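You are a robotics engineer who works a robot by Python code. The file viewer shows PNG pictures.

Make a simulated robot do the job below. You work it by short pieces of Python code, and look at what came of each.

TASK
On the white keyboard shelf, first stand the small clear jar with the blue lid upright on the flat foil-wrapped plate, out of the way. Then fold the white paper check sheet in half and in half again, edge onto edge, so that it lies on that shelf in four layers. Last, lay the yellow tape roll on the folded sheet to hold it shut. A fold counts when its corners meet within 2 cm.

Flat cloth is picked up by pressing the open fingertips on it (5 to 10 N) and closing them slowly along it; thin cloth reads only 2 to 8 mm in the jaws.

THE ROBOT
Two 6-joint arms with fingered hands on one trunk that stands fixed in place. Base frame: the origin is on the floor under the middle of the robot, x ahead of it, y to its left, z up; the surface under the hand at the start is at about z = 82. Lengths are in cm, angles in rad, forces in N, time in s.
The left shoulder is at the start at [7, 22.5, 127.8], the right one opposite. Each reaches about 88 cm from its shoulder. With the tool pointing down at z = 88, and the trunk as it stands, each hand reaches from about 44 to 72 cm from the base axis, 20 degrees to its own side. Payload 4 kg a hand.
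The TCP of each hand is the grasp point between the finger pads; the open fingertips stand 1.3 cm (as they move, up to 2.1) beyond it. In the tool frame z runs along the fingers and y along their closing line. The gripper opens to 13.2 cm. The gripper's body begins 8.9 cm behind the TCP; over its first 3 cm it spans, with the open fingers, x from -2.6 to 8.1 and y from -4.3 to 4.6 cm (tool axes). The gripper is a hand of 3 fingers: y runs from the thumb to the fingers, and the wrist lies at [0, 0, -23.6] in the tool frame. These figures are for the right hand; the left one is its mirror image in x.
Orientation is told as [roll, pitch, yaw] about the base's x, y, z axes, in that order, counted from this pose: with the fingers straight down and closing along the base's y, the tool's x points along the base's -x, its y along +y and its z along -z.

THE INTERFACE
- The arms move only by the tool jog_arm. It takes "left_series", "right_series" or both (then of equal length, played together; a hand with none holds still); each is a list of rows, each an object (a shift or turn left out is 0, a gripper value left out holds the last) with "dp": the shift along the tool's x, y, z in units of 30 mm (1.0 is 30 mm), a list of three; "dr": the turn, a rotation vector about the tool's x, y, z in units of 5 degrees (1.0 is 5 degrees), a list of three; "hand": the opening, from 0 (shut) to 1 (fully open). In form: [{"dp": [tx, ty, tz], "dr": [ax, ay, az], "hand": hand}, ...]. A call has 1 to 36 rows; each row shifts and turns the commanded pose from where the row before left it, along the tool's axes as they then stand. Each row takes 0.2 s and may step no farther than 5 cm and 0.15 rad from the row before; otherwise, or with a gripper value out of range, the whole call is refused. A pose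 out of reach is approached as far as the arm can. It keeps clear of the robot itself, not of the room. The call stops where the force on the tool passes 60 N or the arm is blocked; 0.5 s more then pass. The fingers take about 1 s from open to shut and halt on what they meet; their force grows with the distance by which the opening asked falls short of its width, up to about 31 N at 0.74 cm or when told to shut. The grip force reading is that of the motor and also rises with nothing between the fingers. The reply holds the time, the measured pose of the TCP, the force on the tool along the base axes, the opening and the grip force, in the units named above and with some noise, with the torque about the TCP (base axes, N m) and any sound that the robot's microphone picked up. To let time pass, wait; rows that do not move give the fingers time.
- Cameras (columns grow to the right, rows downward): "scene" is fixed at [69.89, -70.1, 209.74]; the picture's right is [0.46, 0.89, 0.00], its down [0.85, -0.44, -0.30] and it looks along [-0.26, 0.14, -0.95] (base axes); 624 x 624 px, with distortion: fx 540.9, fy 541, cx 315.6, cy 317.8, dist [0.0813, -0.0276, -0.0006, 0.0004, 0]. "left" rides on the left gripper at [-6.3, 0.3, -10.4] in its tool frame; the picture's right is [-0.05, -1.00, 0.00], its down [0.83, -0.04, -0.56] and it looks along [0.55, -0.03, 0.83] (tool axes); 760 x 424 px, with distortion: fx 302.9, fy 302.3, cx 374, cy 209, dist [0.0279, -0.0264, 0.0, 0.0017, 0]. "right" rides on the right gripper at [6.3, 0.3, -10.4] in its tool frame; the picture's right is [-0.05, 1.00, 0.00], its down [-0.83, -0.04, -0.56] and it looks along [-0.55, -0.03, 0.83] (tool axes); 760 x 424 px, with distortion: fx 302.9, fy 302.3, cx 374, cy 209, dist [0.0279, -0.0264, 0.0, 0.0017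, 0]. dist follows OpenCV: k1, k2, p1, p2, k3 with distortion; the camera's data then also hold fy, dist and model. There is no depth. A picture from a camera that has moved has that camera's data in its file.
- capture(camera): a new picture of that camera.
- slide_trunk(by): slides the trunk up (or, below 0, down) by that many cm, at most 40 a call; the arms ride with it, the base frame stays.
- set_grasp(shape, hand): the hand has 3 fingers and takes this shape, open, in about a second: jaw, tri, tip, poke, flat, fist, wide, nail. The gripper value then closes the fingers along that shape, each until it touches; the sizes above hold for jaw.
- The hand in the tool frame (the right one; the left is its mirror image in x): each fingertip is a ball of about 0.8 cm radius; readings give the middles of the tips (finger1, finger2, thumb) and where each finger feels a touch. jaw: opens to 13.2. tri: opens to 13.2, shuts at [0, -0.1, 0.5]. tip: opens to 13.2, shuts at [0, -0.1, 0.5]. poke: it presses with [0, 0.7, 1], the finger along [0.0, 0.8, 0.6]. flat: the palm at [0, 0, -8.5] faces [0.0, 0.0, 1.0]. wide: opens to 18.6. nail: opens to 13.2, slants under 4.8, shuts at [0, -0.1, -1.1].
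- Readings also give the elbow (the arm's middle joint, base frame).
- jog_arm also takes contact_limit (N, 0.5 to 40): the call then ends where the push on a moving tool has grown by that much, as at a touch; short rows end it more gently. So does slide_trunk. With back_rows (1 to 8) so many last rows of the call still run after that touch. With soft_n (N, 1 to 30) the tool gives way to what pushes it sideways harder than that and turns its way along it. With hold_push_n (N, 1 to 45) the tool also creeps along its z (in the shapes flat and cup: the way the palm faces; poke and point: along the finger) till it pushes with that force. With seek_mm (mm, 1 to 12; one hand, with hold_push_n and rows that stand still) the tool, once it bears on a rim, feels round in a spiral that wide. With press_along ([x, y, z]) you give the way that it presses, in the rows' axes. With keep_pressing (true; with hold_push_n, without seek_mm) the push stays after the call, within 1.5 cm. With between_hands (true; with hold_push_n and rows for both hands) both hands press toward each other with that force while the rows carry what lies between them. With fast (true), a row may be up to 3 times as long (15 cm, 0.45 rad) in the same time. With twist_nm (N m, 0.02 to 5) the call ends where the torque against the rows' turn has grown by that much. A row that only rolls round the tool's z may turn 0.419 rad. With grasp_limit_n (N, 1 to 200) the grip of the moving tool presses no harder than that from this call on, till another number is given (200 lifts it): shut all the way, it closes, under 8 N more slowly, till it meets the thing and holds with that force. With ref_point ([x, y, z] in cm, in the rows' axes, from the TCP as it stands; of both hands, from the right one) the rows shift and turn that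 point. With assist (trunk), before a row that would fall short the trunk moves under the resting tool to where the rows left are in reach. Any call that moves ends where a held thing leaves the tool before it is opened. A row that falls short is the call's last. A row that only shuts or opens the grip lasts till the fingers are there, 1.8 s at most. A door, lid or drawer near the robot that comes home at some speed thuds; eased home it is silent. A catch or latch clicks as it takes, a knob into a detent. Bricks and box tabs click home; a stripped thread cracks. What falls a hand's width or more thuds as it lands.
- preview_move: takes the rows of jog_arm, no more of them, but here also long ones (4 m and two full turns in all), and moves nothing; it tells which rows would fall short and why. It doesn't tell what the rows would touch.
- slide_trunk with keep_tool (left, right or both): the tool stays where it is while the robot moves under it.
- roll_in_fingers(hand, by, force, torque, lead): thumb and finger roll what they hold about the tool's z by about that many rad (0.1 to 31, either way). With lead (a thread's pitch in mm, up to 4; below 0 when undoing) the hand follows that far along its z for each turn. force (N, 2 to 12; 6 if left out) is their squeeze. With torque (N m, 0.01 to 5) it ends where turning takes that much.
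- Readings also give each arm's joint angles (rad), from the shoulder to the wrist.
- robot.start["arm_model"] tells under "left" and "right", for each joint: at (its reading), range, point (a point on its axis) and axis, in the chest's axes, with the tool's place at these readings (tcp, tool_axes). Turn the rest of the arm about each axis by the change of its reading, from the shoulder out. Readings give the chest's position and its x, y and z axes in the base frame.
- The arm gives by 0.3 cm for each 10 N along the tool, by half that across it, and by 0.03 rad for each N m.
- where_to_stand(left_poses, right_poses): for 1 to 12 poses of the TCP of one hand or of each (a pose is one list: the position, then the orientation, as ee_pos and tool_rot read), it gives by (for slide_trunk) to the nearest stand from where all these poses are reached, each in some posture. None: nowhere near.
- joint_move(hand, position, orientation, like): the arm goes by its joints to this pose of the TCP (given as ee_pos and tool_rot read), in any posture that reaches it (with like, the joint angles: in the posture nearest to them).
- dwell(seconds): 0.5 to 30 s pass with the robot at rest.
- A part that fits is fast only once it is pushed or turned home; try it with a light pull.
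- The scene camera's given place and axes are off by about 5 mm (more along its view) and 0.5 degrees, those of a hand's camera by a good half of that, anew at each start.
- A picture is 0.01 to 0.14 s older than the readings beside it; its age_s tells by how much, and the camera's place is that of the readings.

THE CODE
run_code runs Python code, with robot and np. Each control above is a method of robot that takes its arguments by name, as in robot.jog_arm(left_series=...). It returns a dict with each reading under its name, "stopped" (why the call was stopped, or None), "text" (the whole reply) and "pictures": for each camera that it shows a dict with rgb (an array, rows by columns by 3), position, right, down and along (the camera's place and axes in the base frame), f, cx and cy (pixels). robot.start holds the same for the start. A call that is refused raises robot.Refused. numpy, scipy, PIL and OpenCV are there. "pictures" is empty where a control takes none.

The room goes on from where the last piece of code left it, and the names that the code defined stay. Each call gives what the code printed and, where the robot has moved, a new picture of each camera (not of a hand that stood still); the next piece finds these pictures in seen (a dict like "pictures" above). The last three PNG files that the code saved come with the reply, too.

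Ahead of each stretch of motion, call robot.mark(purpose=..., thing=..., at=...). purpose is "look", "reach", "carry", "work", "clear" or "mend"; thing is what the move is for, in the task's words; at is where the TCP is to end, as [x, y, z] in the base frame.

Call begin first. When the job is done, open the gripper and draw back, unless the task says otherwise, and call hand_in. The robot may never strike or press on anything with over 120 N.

Request:
begin()

```text
The code runs in /workdir/runs/start0.
time: 0.0
left_ee_pos: [65.94, 22.47, 107.6]
left_tool_rot: [0.0, 0.001, 0.001]
left_force: [0.0, 0.0, 0.1]
left_moment: [-0.04, -0.01, -0.01]
left_gripper_width: 13.19
left_grasp_force: 0.1
left_shape: jaw
left_fingertips: [[-1.17, 7.34, 0.54], [1.15, 7.42, 0.45], [0.0, -7.48, 0.37]]
left_joint angles: [2.236, 0.0, 0.0, 1.175, 0.0, -1.044, 1.571]
left_elbow: [34.15, 22.31, 145.42]
right_ee_pos: [43.32, -49.38, 98.48]
right_tool_rot: [-0.001, 0.005, 0.0]
right_force: [-0.3, 0.2, -0.2]
right_moment: [-0.05, 0.01, 0.0]
right_gripper_width: 13.17
right_grasp_force: 0.1
right_shape: jaw
right_fingertips: [[1.21, 7.43, 0.47], [-1.21, 7.4, 0.5], [-0.05, -7.49, 0.39]]
right_joint angles: [2.993, 1.566, 0.0, 1.833, 1.532, 1.412, 1.836]
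right_elbow: [10.06, -54.77, 127.5]
trunk travel left (down, up): [-81.1, 2.9]
chest position: [2.41, -0.01, 127.79]
chest axes: [[0.9998, 0.0004, -0.0191], [-0.0004, 1.0, 0.0], [0.0191, 0.0, 0.9998]]
at 0 s; pictures: scene, right, left
```

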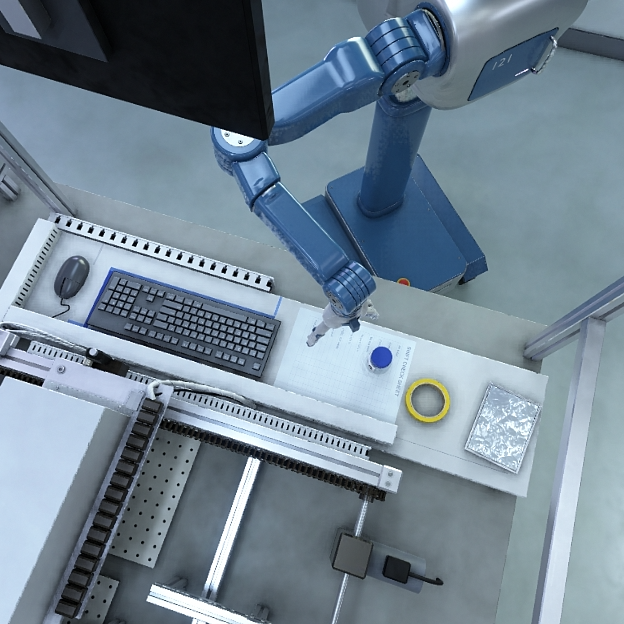

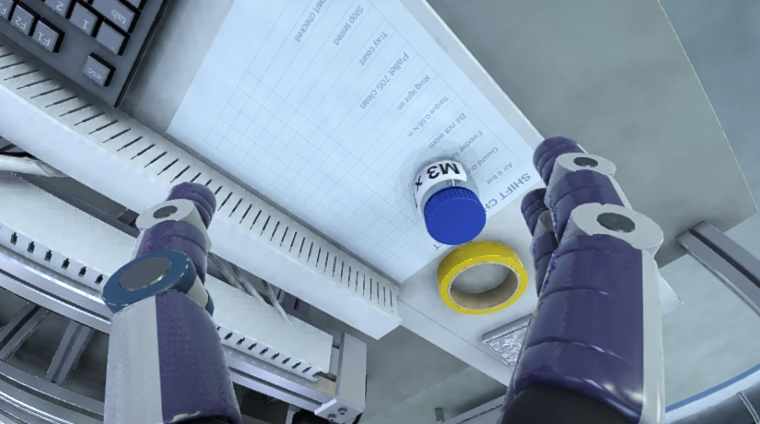

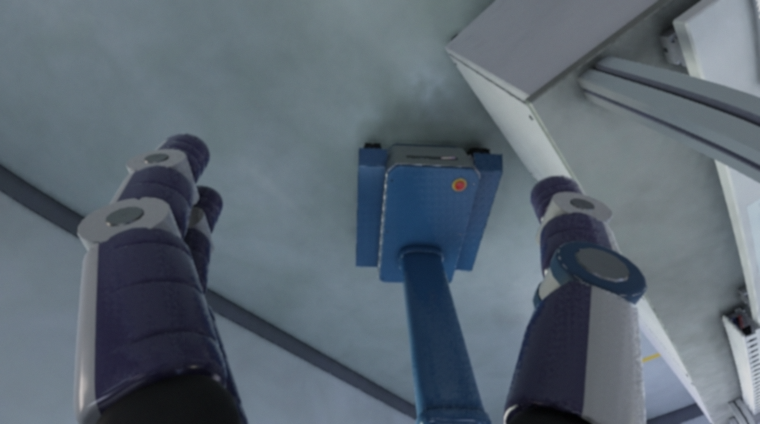

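```python
import cv2, json
from PIL import Image
st=robot.start
print([k for k in st.keys()])
for c,p in st['pictures'].items():
    print(c,{k:(v if k!='rgb' else v.shape) for k,v in p.items()})
print(st['arm_model'])
def save(img,name,box=None,s=2):
    if box: img=img[box[1]:box[3],box[0]:box[2]]
    Image.fromarray(cv2.resize(img,None,fx=s,fy=s,interpolation=cv2.INTER_CUBIC)).save(name)
save(st['pictures']['scene']['rgb'],'a.png',(250,260,570,520),4)
save(st['pictures']['right']['rgb'],'b.png',None,2)
save(st['pictures']['scene']['rgb'],'c.png',None,2)
```

```text
['stopped', 'text', 'time', 'left_ee_pos', 'left_tool_rot', 'left_force', 'left_moment', 'left_gripper_width', 'left_grasp_force', 'left_shape', 'left_fingertips', 'left_joint angles', 'left_elbow', 'right_ee_pos', 'right_tool_rot', 'right_force', 'right_moment', 'right_gripper_width', 'right_grasp_force', 'right_shape', 'right_fingertips', 'right_joint angles', 'right_elbow', 'trunk travel left (down, up)', 'chest position', 'chest axes', 'pictures', 'arm_model']
scene {'position': array([ 69.89, -70.1 , 209.74]), 'right': array([0.4632, 0.8863, 0.    ]), 'down': array([ 0.8458, -0.442 , -0.2987]), 'along': array([-0.2647,  0.1383, -0.9543]), 'f': 540.9, 'cx': 315.6, 'cy': 317.8, 'fy': 541.0, 'dist': array([ 0.0813, -0.0276, -0.0006,  0.0004,  0.    ]), 'model': 'radial', 'age_s': 0.097, 'rgb': (624, 624, 3)}
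right {'position': array([ 37.18, -49.01, 108.73]), 'right': array([ 5.080e-02,  9.987e-01, -4.000e-04]), 'down': array([ 0.8336, -0.0422,  0.5508]), 'along': array([ 0.5501, -0.0283, -0.8346]), 'f': 302.9, 'cx': 374.0, 'cy': 209.0, 'fy': 302.3, 'dist': array([ 0.0279, -0.0264,  0.    ,  0.0017,  0.    ]), 'model': 'radial', 'age_s': 0.107, 'rgb': (424, 760, 3)}
left {'position': array([ 72.2 ,  23.06, 117.81]), 'right': array([ 5.220e-02, -9.986e-01, -4.000e-04]), 'down': array([-0.8297, -0.0436,  0.5565]), 'along': array([-0.5558, -0.0287, -0.8308]), 'f': 302.9, 'cx': 374.0, 'cy': 209.0, 'fy': 302.3, 'dist': array([ 0.0279, -0.0264,  0.    ,  0.0017,  0.    ]), 'model': 'radial', 'age_s': 0.108, 'rgb': (424, 760, 3)}
{'left': {'at': [2.23542, 0.00035, 0.0, 1.17391, -0.00052, -1.04441, 1.57097], 'range': [[-1.15192, 2.96706], [-0.40143, 2.56563], [0.0, 0.0], [0.03491, 2.51327], [-2.86234, 2.86234], [-2.00713, 2.00713], [-3.00197, 3.00197]], 'point': [[4.55, 15.5, 0.13], [4.55, 22.5, 0.13], [12.06, 22.51, 6.25], [31.45, 22.51, 18.18], [41.83, 22.52, 16.05], [60.87, 22.52, 5.89], [61.07, 22.52, 0.39]], 'axis': [[0.0, -1.0, 0.0], [-0.6317, 0.0, 0.7752], [0.0, 0.0, 0.0], [-0.0002, 1.0, -0.0002], [-0.8822, -0.0001, 0.4708], [0.0, -1.0, -0.0003], [-0.0363, -0.0003, 0.9993]], 'slides': [False, False, False, False, False, False, False], 'tcp': [61.73, 22.52, -17.73], 'tool_axes': [[-0.9993, -0.0001, -0.0363], [-0.0001, 1.0, 0.0003], [0.0363, 0.0003, -0.9993]]}, 'right': {'at': [2.99237, 1.56608, 0.0, 1.8326, 1.5317, 1.41232, 1.83574], 'range': [[-1.15192, 2.96706], [-0.40143, 2.56563], [0.0, 0.0], [0.03491, 2.51327], [-2.86234, 2.86234], [-2.00713, 2.00713], [-3.00197, 3.00197]], 'point': [[4.55, -15.5, 0.13], [4.55, -22.5, 0.13], [4.56, -32.17, 0.18], [7.55, -54.75, -0.11], [18.05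, -55.02, -1.48], [38.72, -49.43, -4.21], [38.9, -49.44, -9.7]], 'axis': [[0.0, -1.0, 0.0], [0.9916, 0.0, -0.1297], [0.0, 0.0, 0.0], [0.1297, 0.0047, 0.9915], [0.9576, 0.2588, -0.1264], [-0.2621, 0.965, -0.0098], [0.0331, -0.0011, -0.9995]], 'slides': [False, False, False, False, False, False, False], 'tcp': [39.5, -49.46, -27.83], 'tool_axes': [[-0.9995, -0.0004, -0.0331], [-0.0004, 1.0, -0.0011], [0.0331, -0.0011, -0.9995]]}}
at 0 s; pictures: a.png, b.png, c.png
```

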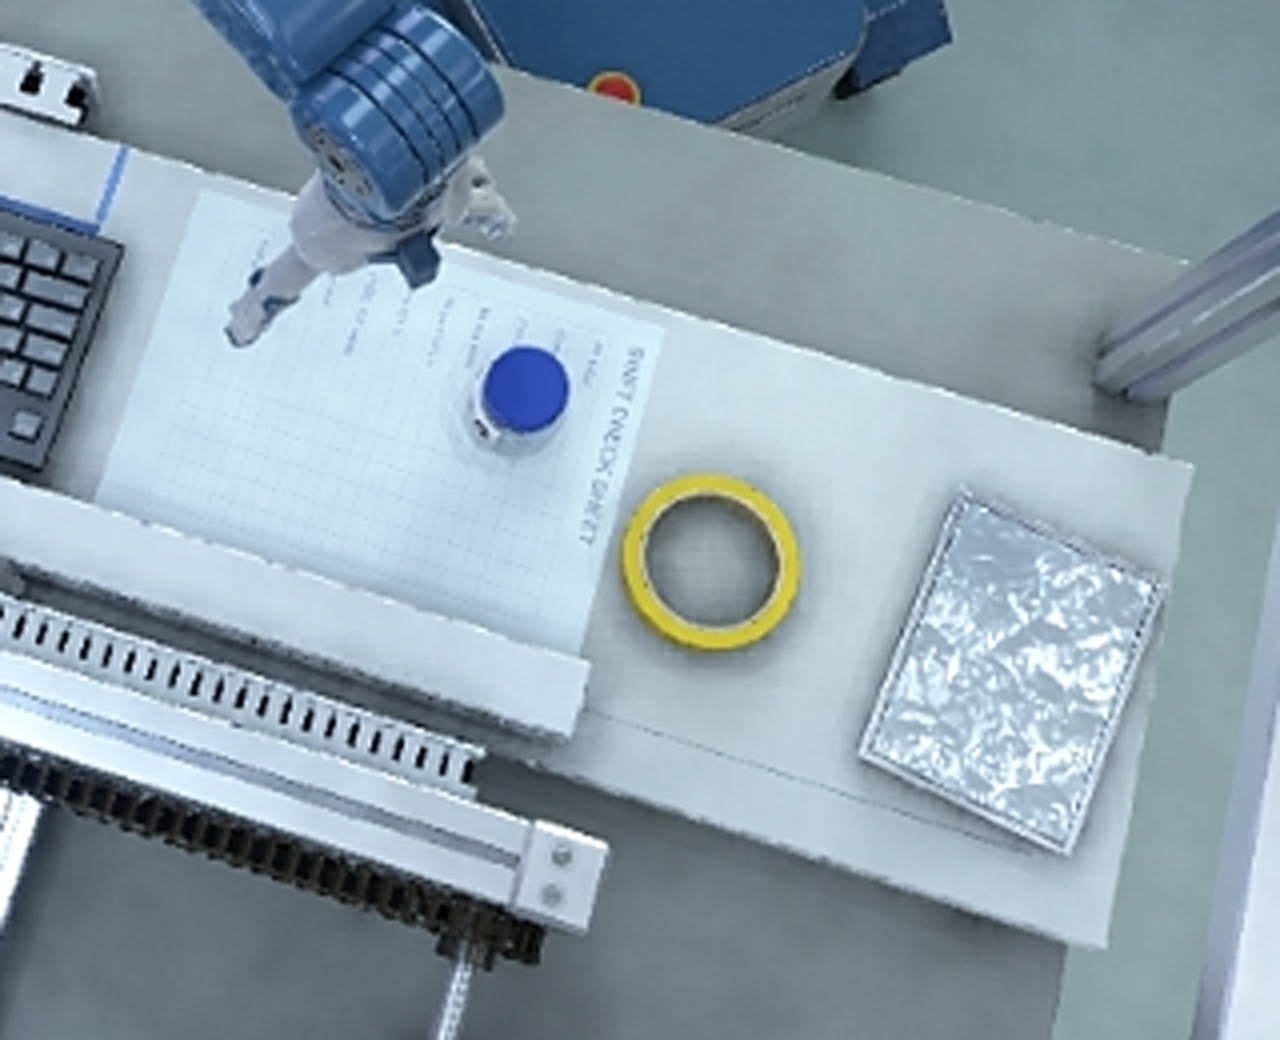

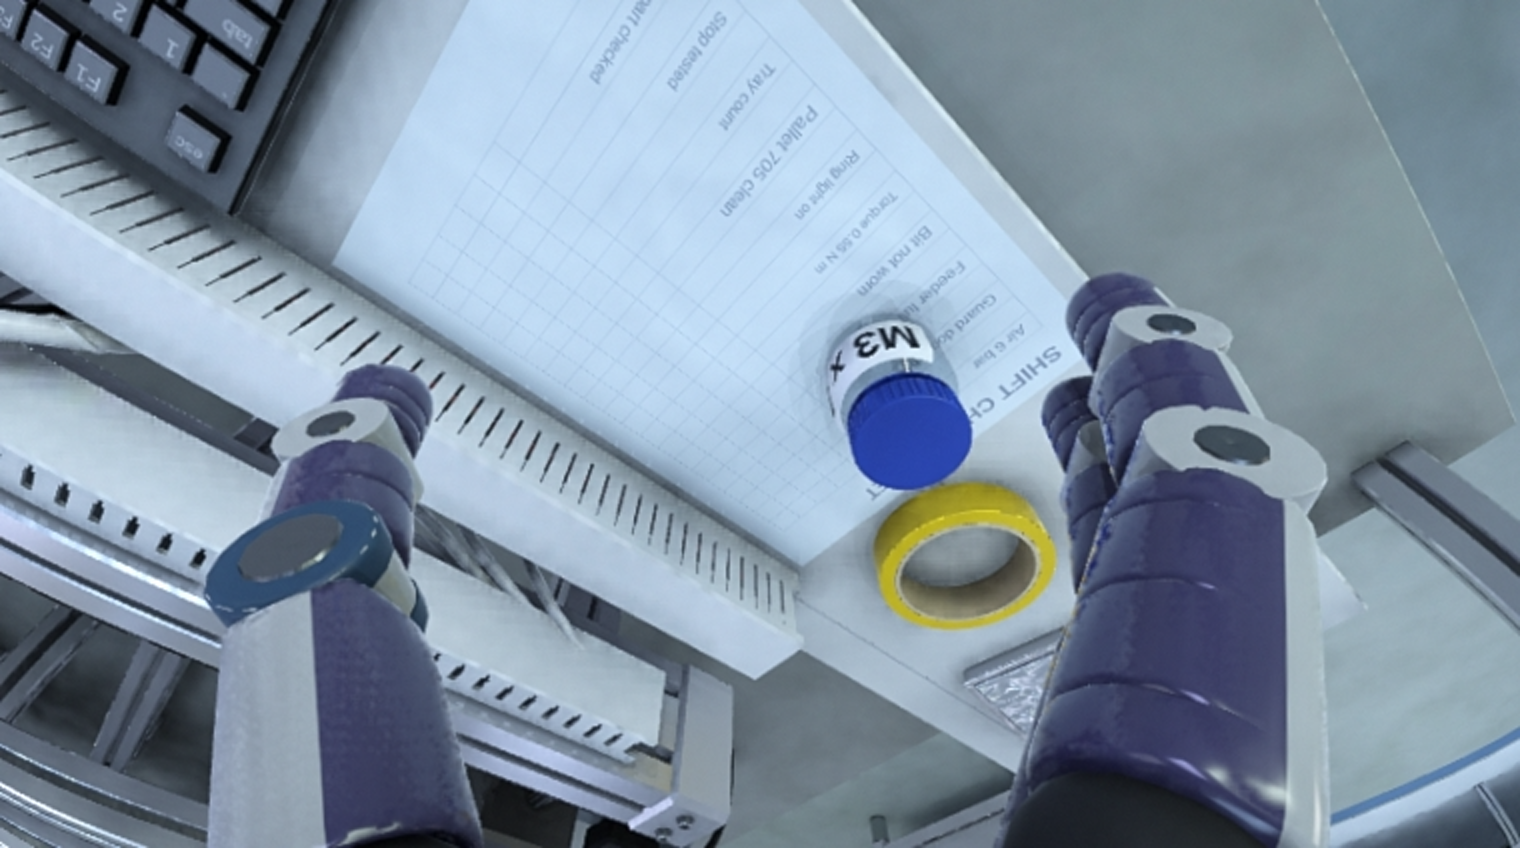

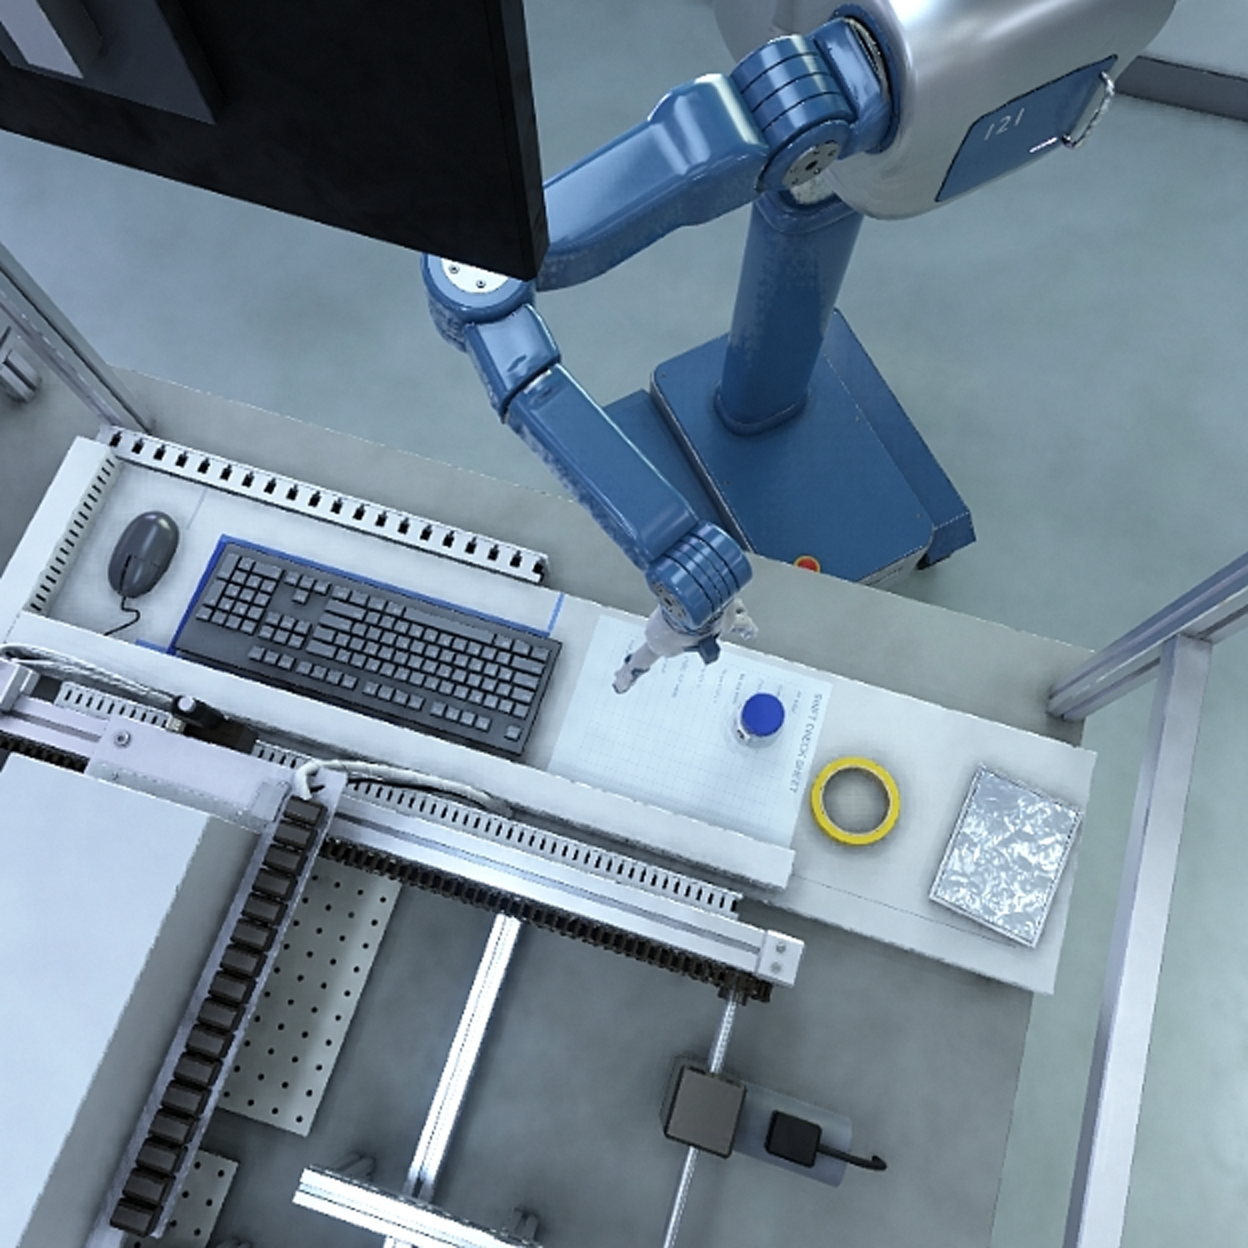

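```python
from scipy.spatial.transform import Rotation as Rot
def K(p): return np.array([[p['f'],0,p['cx']],[0,p['fy'],p['cy']],[0,0,1.]])
def Rc(p): return np.array([p['right'],p['down'],p['along']])
def ray(p,u,v):
    n=cv2.undistortPointsIter(np.array([[[u,v]]],float),K(p),np.array(p['dist']),None,None,(cv2.TERM_CRITERIA_COUNT|cv2.TERM_CRITERIA_EPS,50,1e-9))[0,0]
    d=Rc(p).T@np.array([n[0],n[1],1]); return np.array(p['position'],float),d/np.linalg.norm(d)
def onz(p,u,v,z):
    o,d=ray(p,u,v); return o+d*(z-o[2])/d[2]
def proj(p,P):
    P=np.atleast_2d(np.array(P,float))
    c=(P-p['position'])@Rc(p).T
    x=c[:,0]/c[:,2]; y=c[:,1]/c[:,2]
    k1,k2,p1,p2,k3=p['dist']; r2=x*x+y*y; f=1+k1*r2+k2*r2*r2+k3*r2**3
    xd=x*f+2*p1*x*y+p2*(r2+2*x*x); yd=y*f+p1*(r2+2*y*y)+2*p2*x*y
    out=np.stack([xd*p['f']+p['cx'],yd*p['fy']+p['cy']],1)
    out[(c[:,2]<=0.1)|(r2>3.2)]=-1000
    return out
def tri(*obs):
    A=np.zeros((3,3));b=np.zeros(3);rs=[]
    for p,u,v in obs:
        o,d=ray(p,u,v);M=np.eye(3)-np.outer(d,d);A+=M;b+=M@o;rs.append((o,M))
    X=np.linalg.solve(A,b); return X,[round(float(np.linalg.norm(M@(X-o))),2) for o,M in rs]
np.set_printoptions(precision=2,suppress=True)
S0=st['pictures']['scene'];R0=st['pictures']['right'];L0=st['pictures']['left']
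def a2s(u,v): return (250+(u+.5)/4-.5,260+(v+.5)/4-.5)
def b2(u,v): return ((u+.5)/2-.5,(v+.5)/2-.5)
print('lid',tri((S0,*a2s(526,389)),(R0,*b2(911,441))))
print('tape top',tri((S0,*a2s(712,561)),(R0,*b2(966,570))))
print('duct end top',tri((S0,*a2s(589,661)),(R0,*b2(803,642))))
print('duct end top2',tri((S0,*a2s(571,737)),(R0,*b2(757,679))))
print('plate corner',tri((S0,*a2s(860,755)),(R0,*b2(966,672))))
print('esc',tri((S0,*a2s(27,424)),(R0,*b2(194,141))))
print('post foot',tri((S0,*a2s(1096,378)),(R0,*b2(1352,475))))
for n,(u,v) in dict(s1=(200,190),s2=(664,327),s3=(583,655),s4=(95,500),sh1=(1192,466),sh2=(1105,947),sh3=(130,148),p1=(965,490),p2=(1167,582),p3=(1068,855),p4=(860,755)).items():
    print(n,onz(S0,*a2s(u,v),82))
for n,(u,v) in dict(s3=(802,566),s4=(333,264),e1=(465,0),e2=(812,0),e3=(1065,298),sh=(848,0),sh2=(1087,275)).items():
    print(n,onz(R0,*b2(u,v),82))
```

```text
lid (array([ 51.59, -43.46,  88.97]), [0.2, 0.2])
tape top (array([ 64.63, -37.96,  84.04]), [0.17, 0.17])
duct end top (array([ 66.42, -47.67,  87.24]), [0.21, 0.21])
duct end top2 (array([ 69.54, -50.51,  87.33]), [0.34, 0.34])
plate corner (array([ 77.8 , -35.57,  81.82]), [0.3, 0.3])
esc (array([ 39.53, -69.67,  84.72]), [0.33, 0.33])
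post foot (array([65.49, -8.96, 75.97]), [0.08, 0.08])
s1 [ 30.15 -53.82  82.  ]
s2 [ 51.07 -32.79  82.  ]
s3 [ 65.8  -47.07  82.  ]
s4 [ 44.57 -68.21  82.  ]
sh1 [72.62 -9.74 82.  ]
sh2 [ 92.53 -29.61  82.  ]
sh3 [ 25.65 -56.45  82.  ]
p1 [ 67.79 -22.24  82.  ]
p2 [ 77.59 -14.97  82.  ]
p3 [ 87.62 -28.63  82.  ]
p4 [ 77.83 -35.93  82.  ]
s3 [ 66.08 -47.13  82.  ]
s4 [ 45.5  -68.21  82.  ]
e1 [ 36.13 -59.26  82.  ]
e2 [ 36.8  -46.72  82.  ]
e3 [ 48.84 -34.93  82.  ]
sh [ 36.87 -45.43  82.  ]
sh2 [ 47.77 -34.2   82.  ]
at 0 s; pictures: none, as the robot has not moved
```

```python
TH=np.radians(45.0)
U=np.array([np.cos(TH),np.sin(TH),0]); V=np.array([np.sin(TH),-np.cos(TH),0]); Z=np.array([0,0,1.])
def W(u,v,z): return U*u+V*v+Z*z
def uv(P): P=np.array(P,float); return np.array([P@U,P@V,P[2]])
def rect(p,z,ur=(-25,50),vr=(50,92),s=16,grid=5,name=None):
    us=np.arange(ur[0],ur[1],1/s);vs=np.arange(vr[0],vr[1],1/s)
    UU,VV=np.meshgrid(us,vs)
    P=UU[...,None]*U+VV[...,None]*V+Z*z
    q=proj(p,P.reshape(-1,3)).reshape(len(vs),len(us),2).astype(np.float32)
    im=cv2.remap(np.ascontiguousarray(p['rgb']),q[...,0],q[...,1],cv2.INTER_CUBIC)
    if grid:
        for a in range(int(np.ceil(ur[0]/grid))*grid,int(ur[1])+1,grid):
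            for b in range(int(np.ceil(vr[0]/grid))*grid,int(vr[1])+1,grid):
                cv2.drawMarker(im,(int(round((a-ur[0])*s)),int(round((b-vr[0])*s))),(255,0,0),cv2.MARKER_CROSS,7,1)
            cv2.putText(im,str(a),(int((a-ur[0])*s)-8,14),0,0.45,(255,0,0),1)
        for b in range(int(np.ceil(vr[0]/grid))*grid,int(vr[1])+1,grid):
            cv2.putText(im,str(b),(2,int((b-vr[0])*s)+4),0,0.45,(255,0,0),1)
    if name: Image.fromarray(im).save(name)
    return im
rect(S0,82,ur=(-30,50),vr=(45,95),s=18,name='a.png')
rect(R0,82,ur=(-25,35),vr=(50,90),s=22,name='b.png');
```

```text
at 0 s; pictures: a.png, b.png
```

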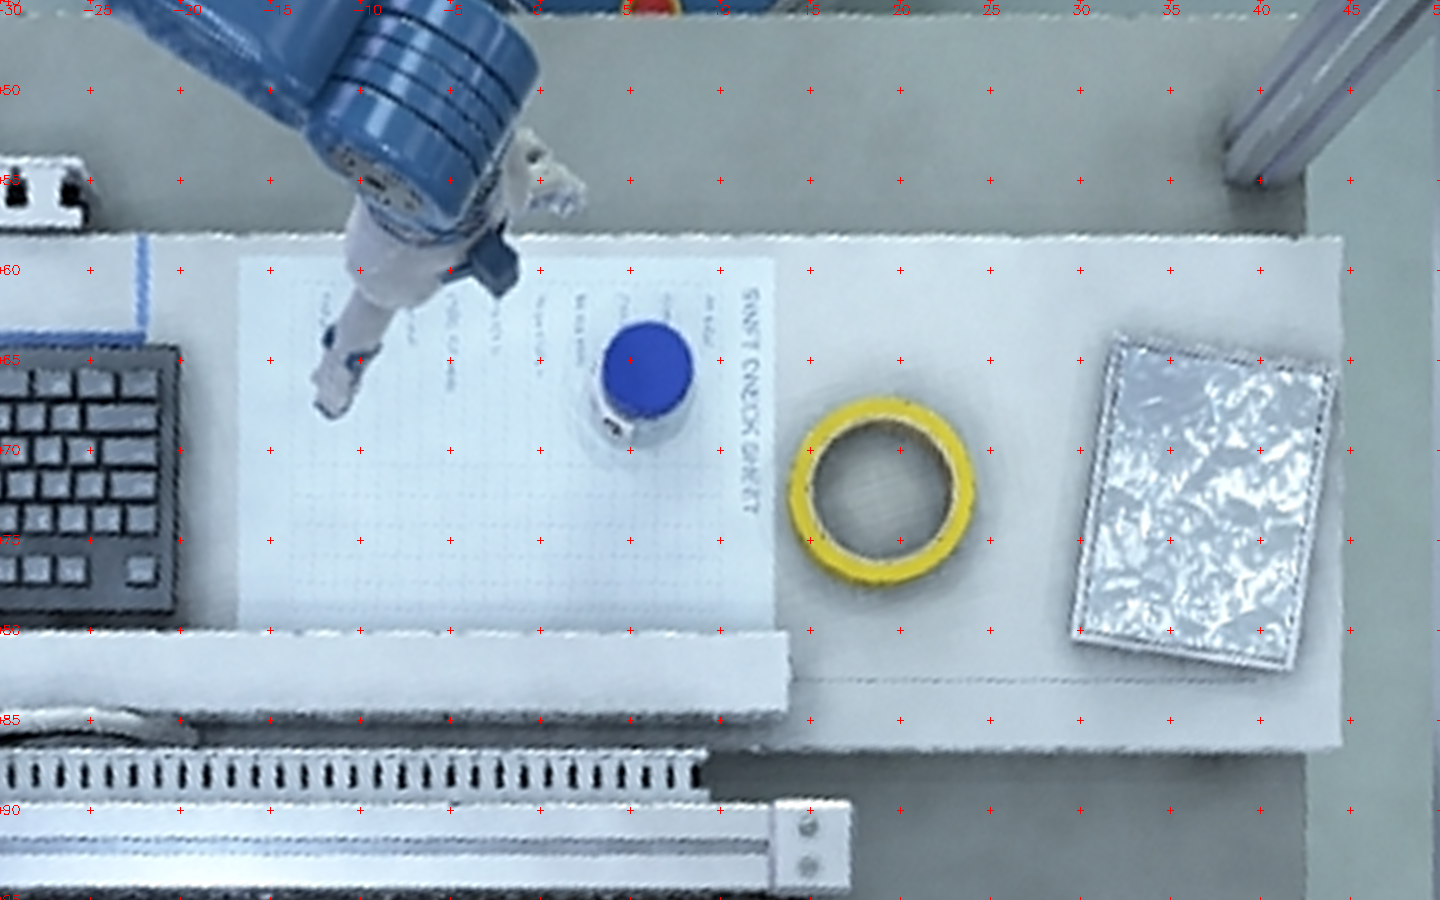

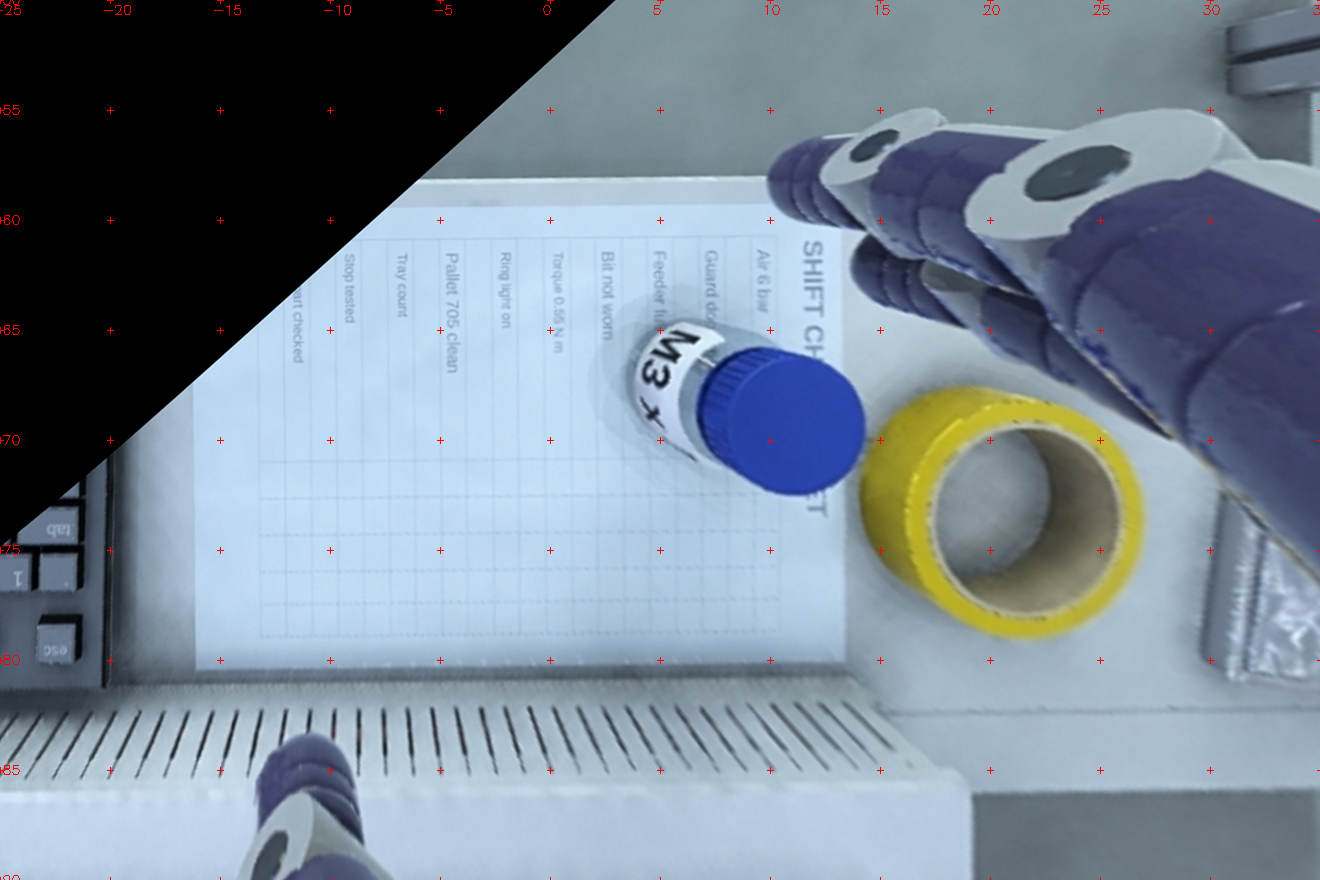

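```python
def c2(u,v): return ((u+.5)/2-.5,(v+.5)/2-.5)
for n,px in dict(mon_corner=(532,278),mon_front=(550,248),mon_left=(0,132),mon_side=(497,0),post_top=(1172,637),bar=(1205,640),bar2=(1140,1247),lpost=(148,430),lpost2=(0,245)).items():
    o,d=ray(S0,*c2(*px))
    print(n,[uv(o+d*(z-o[2])/d[2]).round(1).tolist() for z in (76,120,135,150,165)])
AM=st['arm_model']['right']
def fk(q,chest=None,axes=None,links=False):
    chest=np.array(st['chest position'] if chest is None else chest); A=np.array(st['chest axes'] if axes is None else axes).T
    T=np.eye(4); pts=[]
    for i in range(7):
        p=np.array(AM['point'][i]); a=np.array(AM['axis'][i])
        pts.append(chest+A@(T[:3,:3]@p+T[:3,3]))
        if np.linalg.norm(a)<.5: continue
        R=Rot.from_rotvec(a/np.linalg.norm(a)*(q[i]-AM['at'][i])).as_matrix()
        M=np.eye(4);M[:3,:3]=R;M[:3,3]=p-R@p;T=T@M
    P=chest+A@(T[:3,:3]@np.array(AM['tcp'])+T[:3,3]); R=A@T[:3,:3]@np.array(AM['tool_axes']).T
    return (P,R,np.array(pts)) if links else (P,R)
RD=np.diag([-1.,1,-1])
def rpy2R(r): return Rot.from_euler('xyz',r).as_matrix()@RD
def R2rpy(R): return Rot.from_matrix(R@RD.T).as_euler('xyz')
print(fk(st['right_joint angles'],links=True), rpy2R(st['right_tool_rot']))
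print(uv(st['right_ee_pos']),uv(st['right_elbow']))
save(L0['rgb'],'a.png',None,2)
```

```text
mon_corner [[-42.3, 12.1, 76.0], [-28.5, 40.7, 120.0], [-23.7, 50.5, 135.0], [-19.0, 60.2, 150.0], [-14.3, 69.9, 165.0]]
mon_front [[-41.5, 6.6, 76.0], [-27.9, 37.0, 120.0], [-23.2, 47.4, 135.0], [-18.6, 57.7, 150.0], [-14.0, 68.1, 165.0]]
mon_left [[-123.5, 13.2, 76.0], [-82.9, 41.4, 120.0], [-69.1, 51.1, 135.0], [-55.3, 60.7, 150.0], [-41.4, 70.3, 165.0]]
mon_side [[-63.2, -32.6, 76.0], [-42.4, 10.7, 120.0], [-35.4, 25.4, 135.0], [-28.3, 40.2, 150.0], [-21.2, 55.0, 165.0]]
post_top [[52.9, 38.6, 76.0], [35.5, 58.5, 120.0], [29.5, 65.3, 135.0], [23.6, 72.0, 150.0], [17.6, 78.8, 165.0]]
bar [[56.9, 37.8, 76.0], [38.1, 57.9, 120.0], [31.7, 64.8, 135.0], [25.3, 71.7, 150.0], [18.9, 78.5, 165.0]]
bar2 [[59.7, 108.2, 76.0], [40.0, 105.1, 120.0], [33.3, 104.1, 135.0], [26.6, 103.1, 150.0], [19.9, 102.1, 165.0]]
lpost [[-83.9, 50.8, 76.0], [-56.3, 66.6, 120.0], [-46.9, 72.0, 135.0], [-37.5, 77.5, 150.0], [-28.2, 82.9, 165.0]]
lpost2 [[-115.1, 30.6, 76.0], [-77.3, 53.1, 120.0], [-64.4, 60.8, 135.0], [-51.5, 68.4, 150.0], [-38.6, 76.1, 165.0]]
(array([ 41.41, -49.43,  99.24]), array([[-1.  , -0.  ,  0.01],
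       [-0.  ,  1.  , -0.  ],
       [-0.01, -0.  , -1.  ]]), array([[  6.97, -15.51, 127.83],
       [  6.97, -22.51, 127.83],
       [  6.99, -32.18, 127.88],
       [  9.98, -54.76, 127.54],
       [ 20.45, -55.02, 125.98],
       [ 41.06, -49.41, 122.87],
       [ 41.14, -49.42, 117.37]])) [[-1. -0. -0.]
 [ 0.  1. -0.]
 [ 0. -0. -1.]]
[-4.29 65.55 98.48] [-31.61  45.84 127.5 ]
at 0 s; pictures: a.png
```

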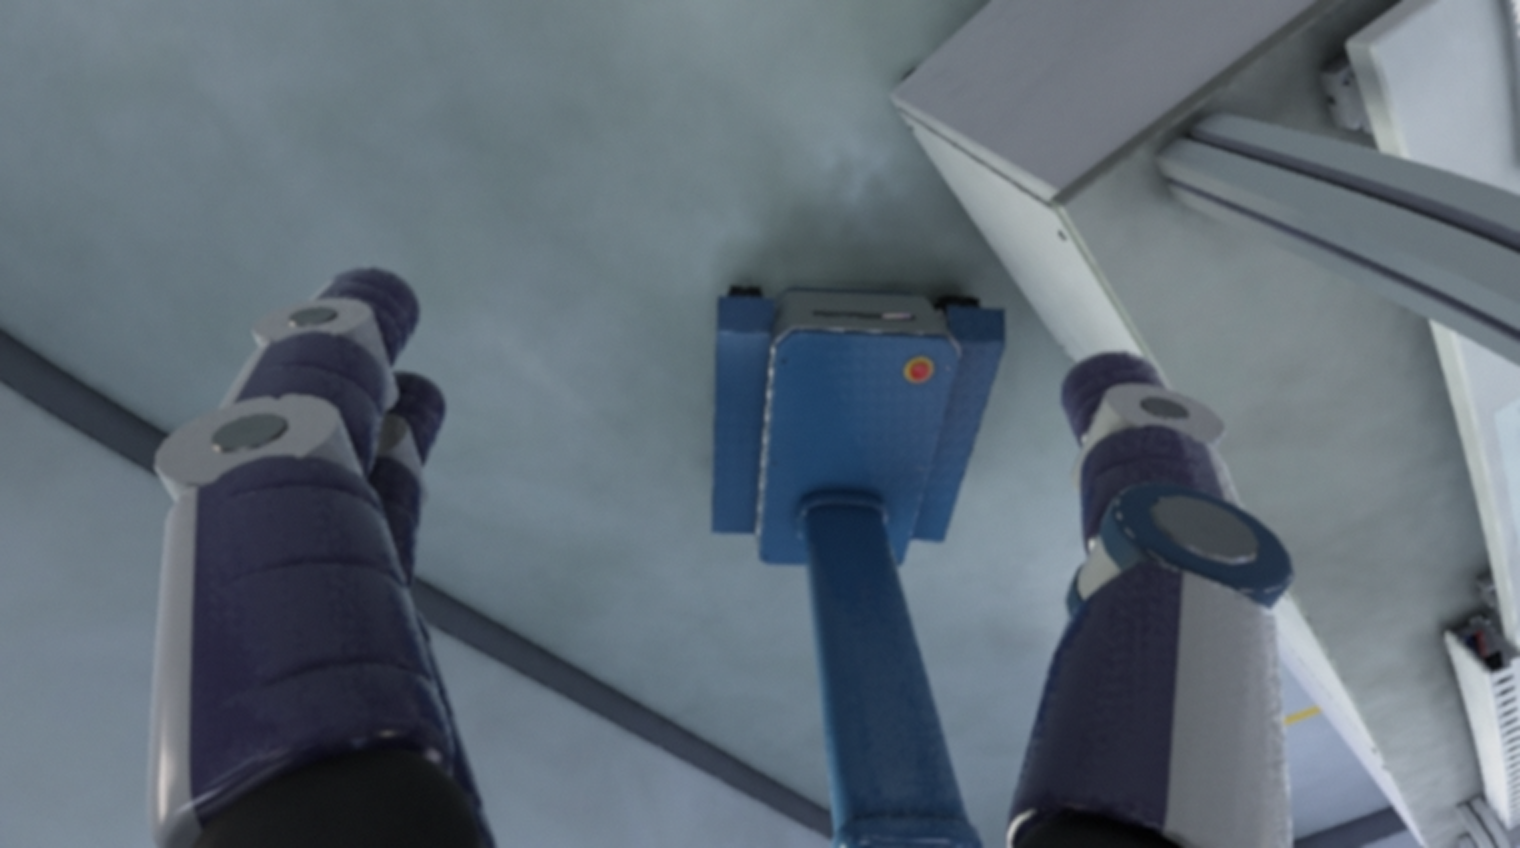

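```python
from scipy.optimize import least_squares
TILT=Rot.from_rotvec([0,0.037,0]).as_matrix()
def fk2(q,dz=0,links=False):
    return fk(q,chest=TILT@np.array([0,0,127.8+dz]),axes=TILT.T,links=links)
print(fk2(st['right_joint angles'])[0],st['right_ee_pos'])
RG=np.array(AM['range']); IDX=[0,1,3,4,5,6]
def ik(P,R,q0,dz=0):
    def f(x):
        q=np.zeros(7);q[IDX]=x;p,r=fk2(q,dz)
        return np.r_[p-P,20*Rot.from_matrix(r@R.T).as_rotvec()]
    x0=np.clip(np.array(q0)[IDX],RG[IDX,0]+1e-3,RG[IDX,1]-1e-3)
    s=least_squares(f,x0,bounds=(RG[IDX,0],RG[IDX,1]))
    q=np.zeros(7);q[IDX]=s.x
    return q,np.linalg.norm(s.fun)
def mkR(z,y):
    z=np.array(z,float);z/=np.linalg.norm(z);y=np.array(y,float);y=y-z*(y@z);y/=np.linalg.norm(y)
    return np.array([np.cross(y,z),y,z]).T
def Ryt(yaw,tilt=0,side=0):
    # yaw about base z (deg); tilt: fingers lean toward tool -x (forward); side: toward tool +y
    return Rot.from_euler('z',yaw,degrees=True).as_matrix()@RD@Rot.from_euler('YX',[-tilt,-side],degrees=True).as_matrix()
def show(n,P,R,q0,dz=0):
    q,e=ik(P,R,q0,dz);_,_,L=fk2(q,dz,True)
    print(n,'dz',dz,'err %.2f'%e,q[IDX],'elbow',uv(L[3]),'wrist',uv(L[5]));return q
qa=np.array([2.3,0.8,0,1.2,0.8,1.2,1.8])
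for dz in (0,-10,-20):
    show('jar',W(6,67.3,85.5),Ryt(-10,25),qa,dz)
    show('plate',W(36.5,72.5,86.5),Ryt(-5,25),qa,dz)
    for (u,v) in [(12,70),(-15,70),(-9,60),(-9,79),(6,60),(6,79),(-1.6,79)]:
        show(f'{u},{v}',W(u,v,83.3),Ryt(-45,0),qa,dz)
```

```text
[ 43.19 -49.44  98.46] [43.32, -49.38, 98.48]
jar dz 0 err 2.07 [2.14 0.83 1.79 1.04 0.19 3.  ] elbow [-12.04  53.5  136.55] wrist [  0.2   61.69 108.27]
plate dz 0 err 1.33 [1.69 0.01 0.88 2.86 0.34 1.9 ] elbow [ 13.31  45.62 127.8 ] wrist [ 30.56  63.2  107.56]
12,70 dz 0 err 1.04 [1.85 0.4  1.27 2.86 0.53 2.21] elbow [  2.53  52.21 132.57] wrist [ 12.29  68.74 107.12]
-15,70 dz 0 err 0.00 [2.21 1.26 1.44 2.05 0.67 2.15] elbow [-24.1   51.12 130.96] wrist [-15.    70.   106.93]
-9,60 dz 0 err 0.32 [2.51 1.57 1.86 1.36 0.96 2.71] elbow [-30.47  46.96 125.84] wrist [ -8.61  60.23 106.79]
-9,79 dz 0 err 0.98 [1.8  0.84 1.01 2.86 0.69 1.74] elbow [-11.    54.78 129.23] wrist [ -8.54  77.77 107.27]
6,60 dz 0 err 0.00 [2.03 0.56 1.75 2.27 0.3  2.69] elbow [ -3.16  52.97 136.65] wrist [  6.    60.   106.93]
6,79 dz 0 err 2.74 [1.75 0.52 1.   2.86 0.65 2.05] elbow [ -0.86  53.69 129.28] wrist [  7.04  75.52 107.43]
-1.6,79 dz 0 err 1.68 [1.79 0.69 1.03 2.86 0.66 1.89] elbow [ -6.12  54.64 129.64] wrist [ -0.89  76.88 107.4 ]
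jar dz -10 err 0.00 [2.54 1.07 2.   1.17 0.53 2.73] elbow [-21.39  50.34 128.61] wrist [  0.27  59.12 106.92]
plate dz -10 err 1.61 [1.94 0.01 1.07 2.86 0.4  1.9 ] elbow [ 12.37  44.52 125.94] wrist [ 30.62  62.94 107.38]
12,70 dz -10 err 0.00 [2.1  0.46 1.36 2.8  0.71 2.21] elbow [ -0.84  51.17 129.23] wrist [ 12.    70.   106.93]
-15,70 dz -10 err 1.69 [2.83 1.57 1.48 1.61 1.3  2.26] elbow [-30.4   47.02 116.7 ] wrist [-13.57  72.12 106.53]
-9,60 dz -10 err 3.32 [2.81 1.57 1.89 1.47 1.37 2.69] elbow [-30.42  47.01 116.65] wrist [ -4.71  62.6  106.02]
-9,79 dz -10 err 0.00 [2.12 0.93 1.09 2.59 0.89 1.86] elbow [-15.08  53.32 124.83] wrist [ -9.    79.   106.93]
6,60 dz -10 err 0.00 [2.36 0.68 1.89 2.16 0.55 2.74] elbow [ -9.69  50.7  133.09] wrist [  6.    60.   106.93]
6,79 dz -10 err 0.65 [1.95 0.58 1.   2.86 0.88 1.98] elbow [ -3.49  53.27 124.53] wrist [  6.13  78.14 107.05]
-1.6,79 dz -10 err 0.00 [2.02 0.75 1.05 2.76 0.88 1.9 ] elbow [ -9.15  53.78 124.92] wrist [ -1.6   79.   106.93]
jar dz -20 err 0.00 [2.91 1.2  2.04 1.45 0.86 2.4 ] elbow [-27.09  47.28 118.23] wrist [  0.27  59.12 106.92]
plate dz -20 err 2.30 [ 2.14 -0.    1.13  2.86  0.52  1.89] elbow [ 10.79  42.42 121.95] wrist [ 30.76  62.29 107.02]
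12,70 dz -20 err 0.00 [2.33 0.47 1.4  2.74 0.89 2.26] elbow [ -3.82  48.81 124.74] wrist [ 12.    70.   106.93]
-15,70 dz -20 err 2.82 [2.97 1.43 1.46 1.74 1.5  2.24] elbow [-29.75  47.22 111.55] wrist [-12.63  73.65 106.51]
-9,60 dz -20 err 4.61 [2.97 1.38 1.89 1.71 1.5  2.68] elbow [-29.34  47.25 113.15] wrist [ -3.03  63.74 105.89]
-9,79 dz -20 err 0.00 [2.42 0.97 1.14 2.4  1.11 1.96] elbow [-18.41  51.05 119.05] wrist [ -9.    79.   106.93]
6,60 dz -20 err 0.00 [2.65 0.72 1.94 2.22 0.81 2.69] elbow [-14.8   47.17 127.4 ] wrist [  6.    60.   106.93]
6,79 dz -20 err 0.00 [2.14 0.59 0.99 2.8  1.09 2.  ] elbow [ -5.35  51.87 119.24] wrist [  6.    79.   106.93]
-1.6,79 dz -20 err 0.00 [2.28 0.78 1.1  2.61 1.07 1.99] elbow [-11.94  51.83 120.02] wrist [ -1.6   79.   106.93]
at 0 s; pictures: none, as the robot has not moved
```

```python
g=(255*(S0['rgb']/255.)**0.55).astype(np.uint8)
save(g,'a.png',(0,0,300,200),5)
save(R0['rgb'],'b.png',(390,130,550,330),6)
save(S0['rgb'],'c.png',(464,250,624,450),6)
```

```text
at 0 s; pictures: a.png, b.png, c.png
```

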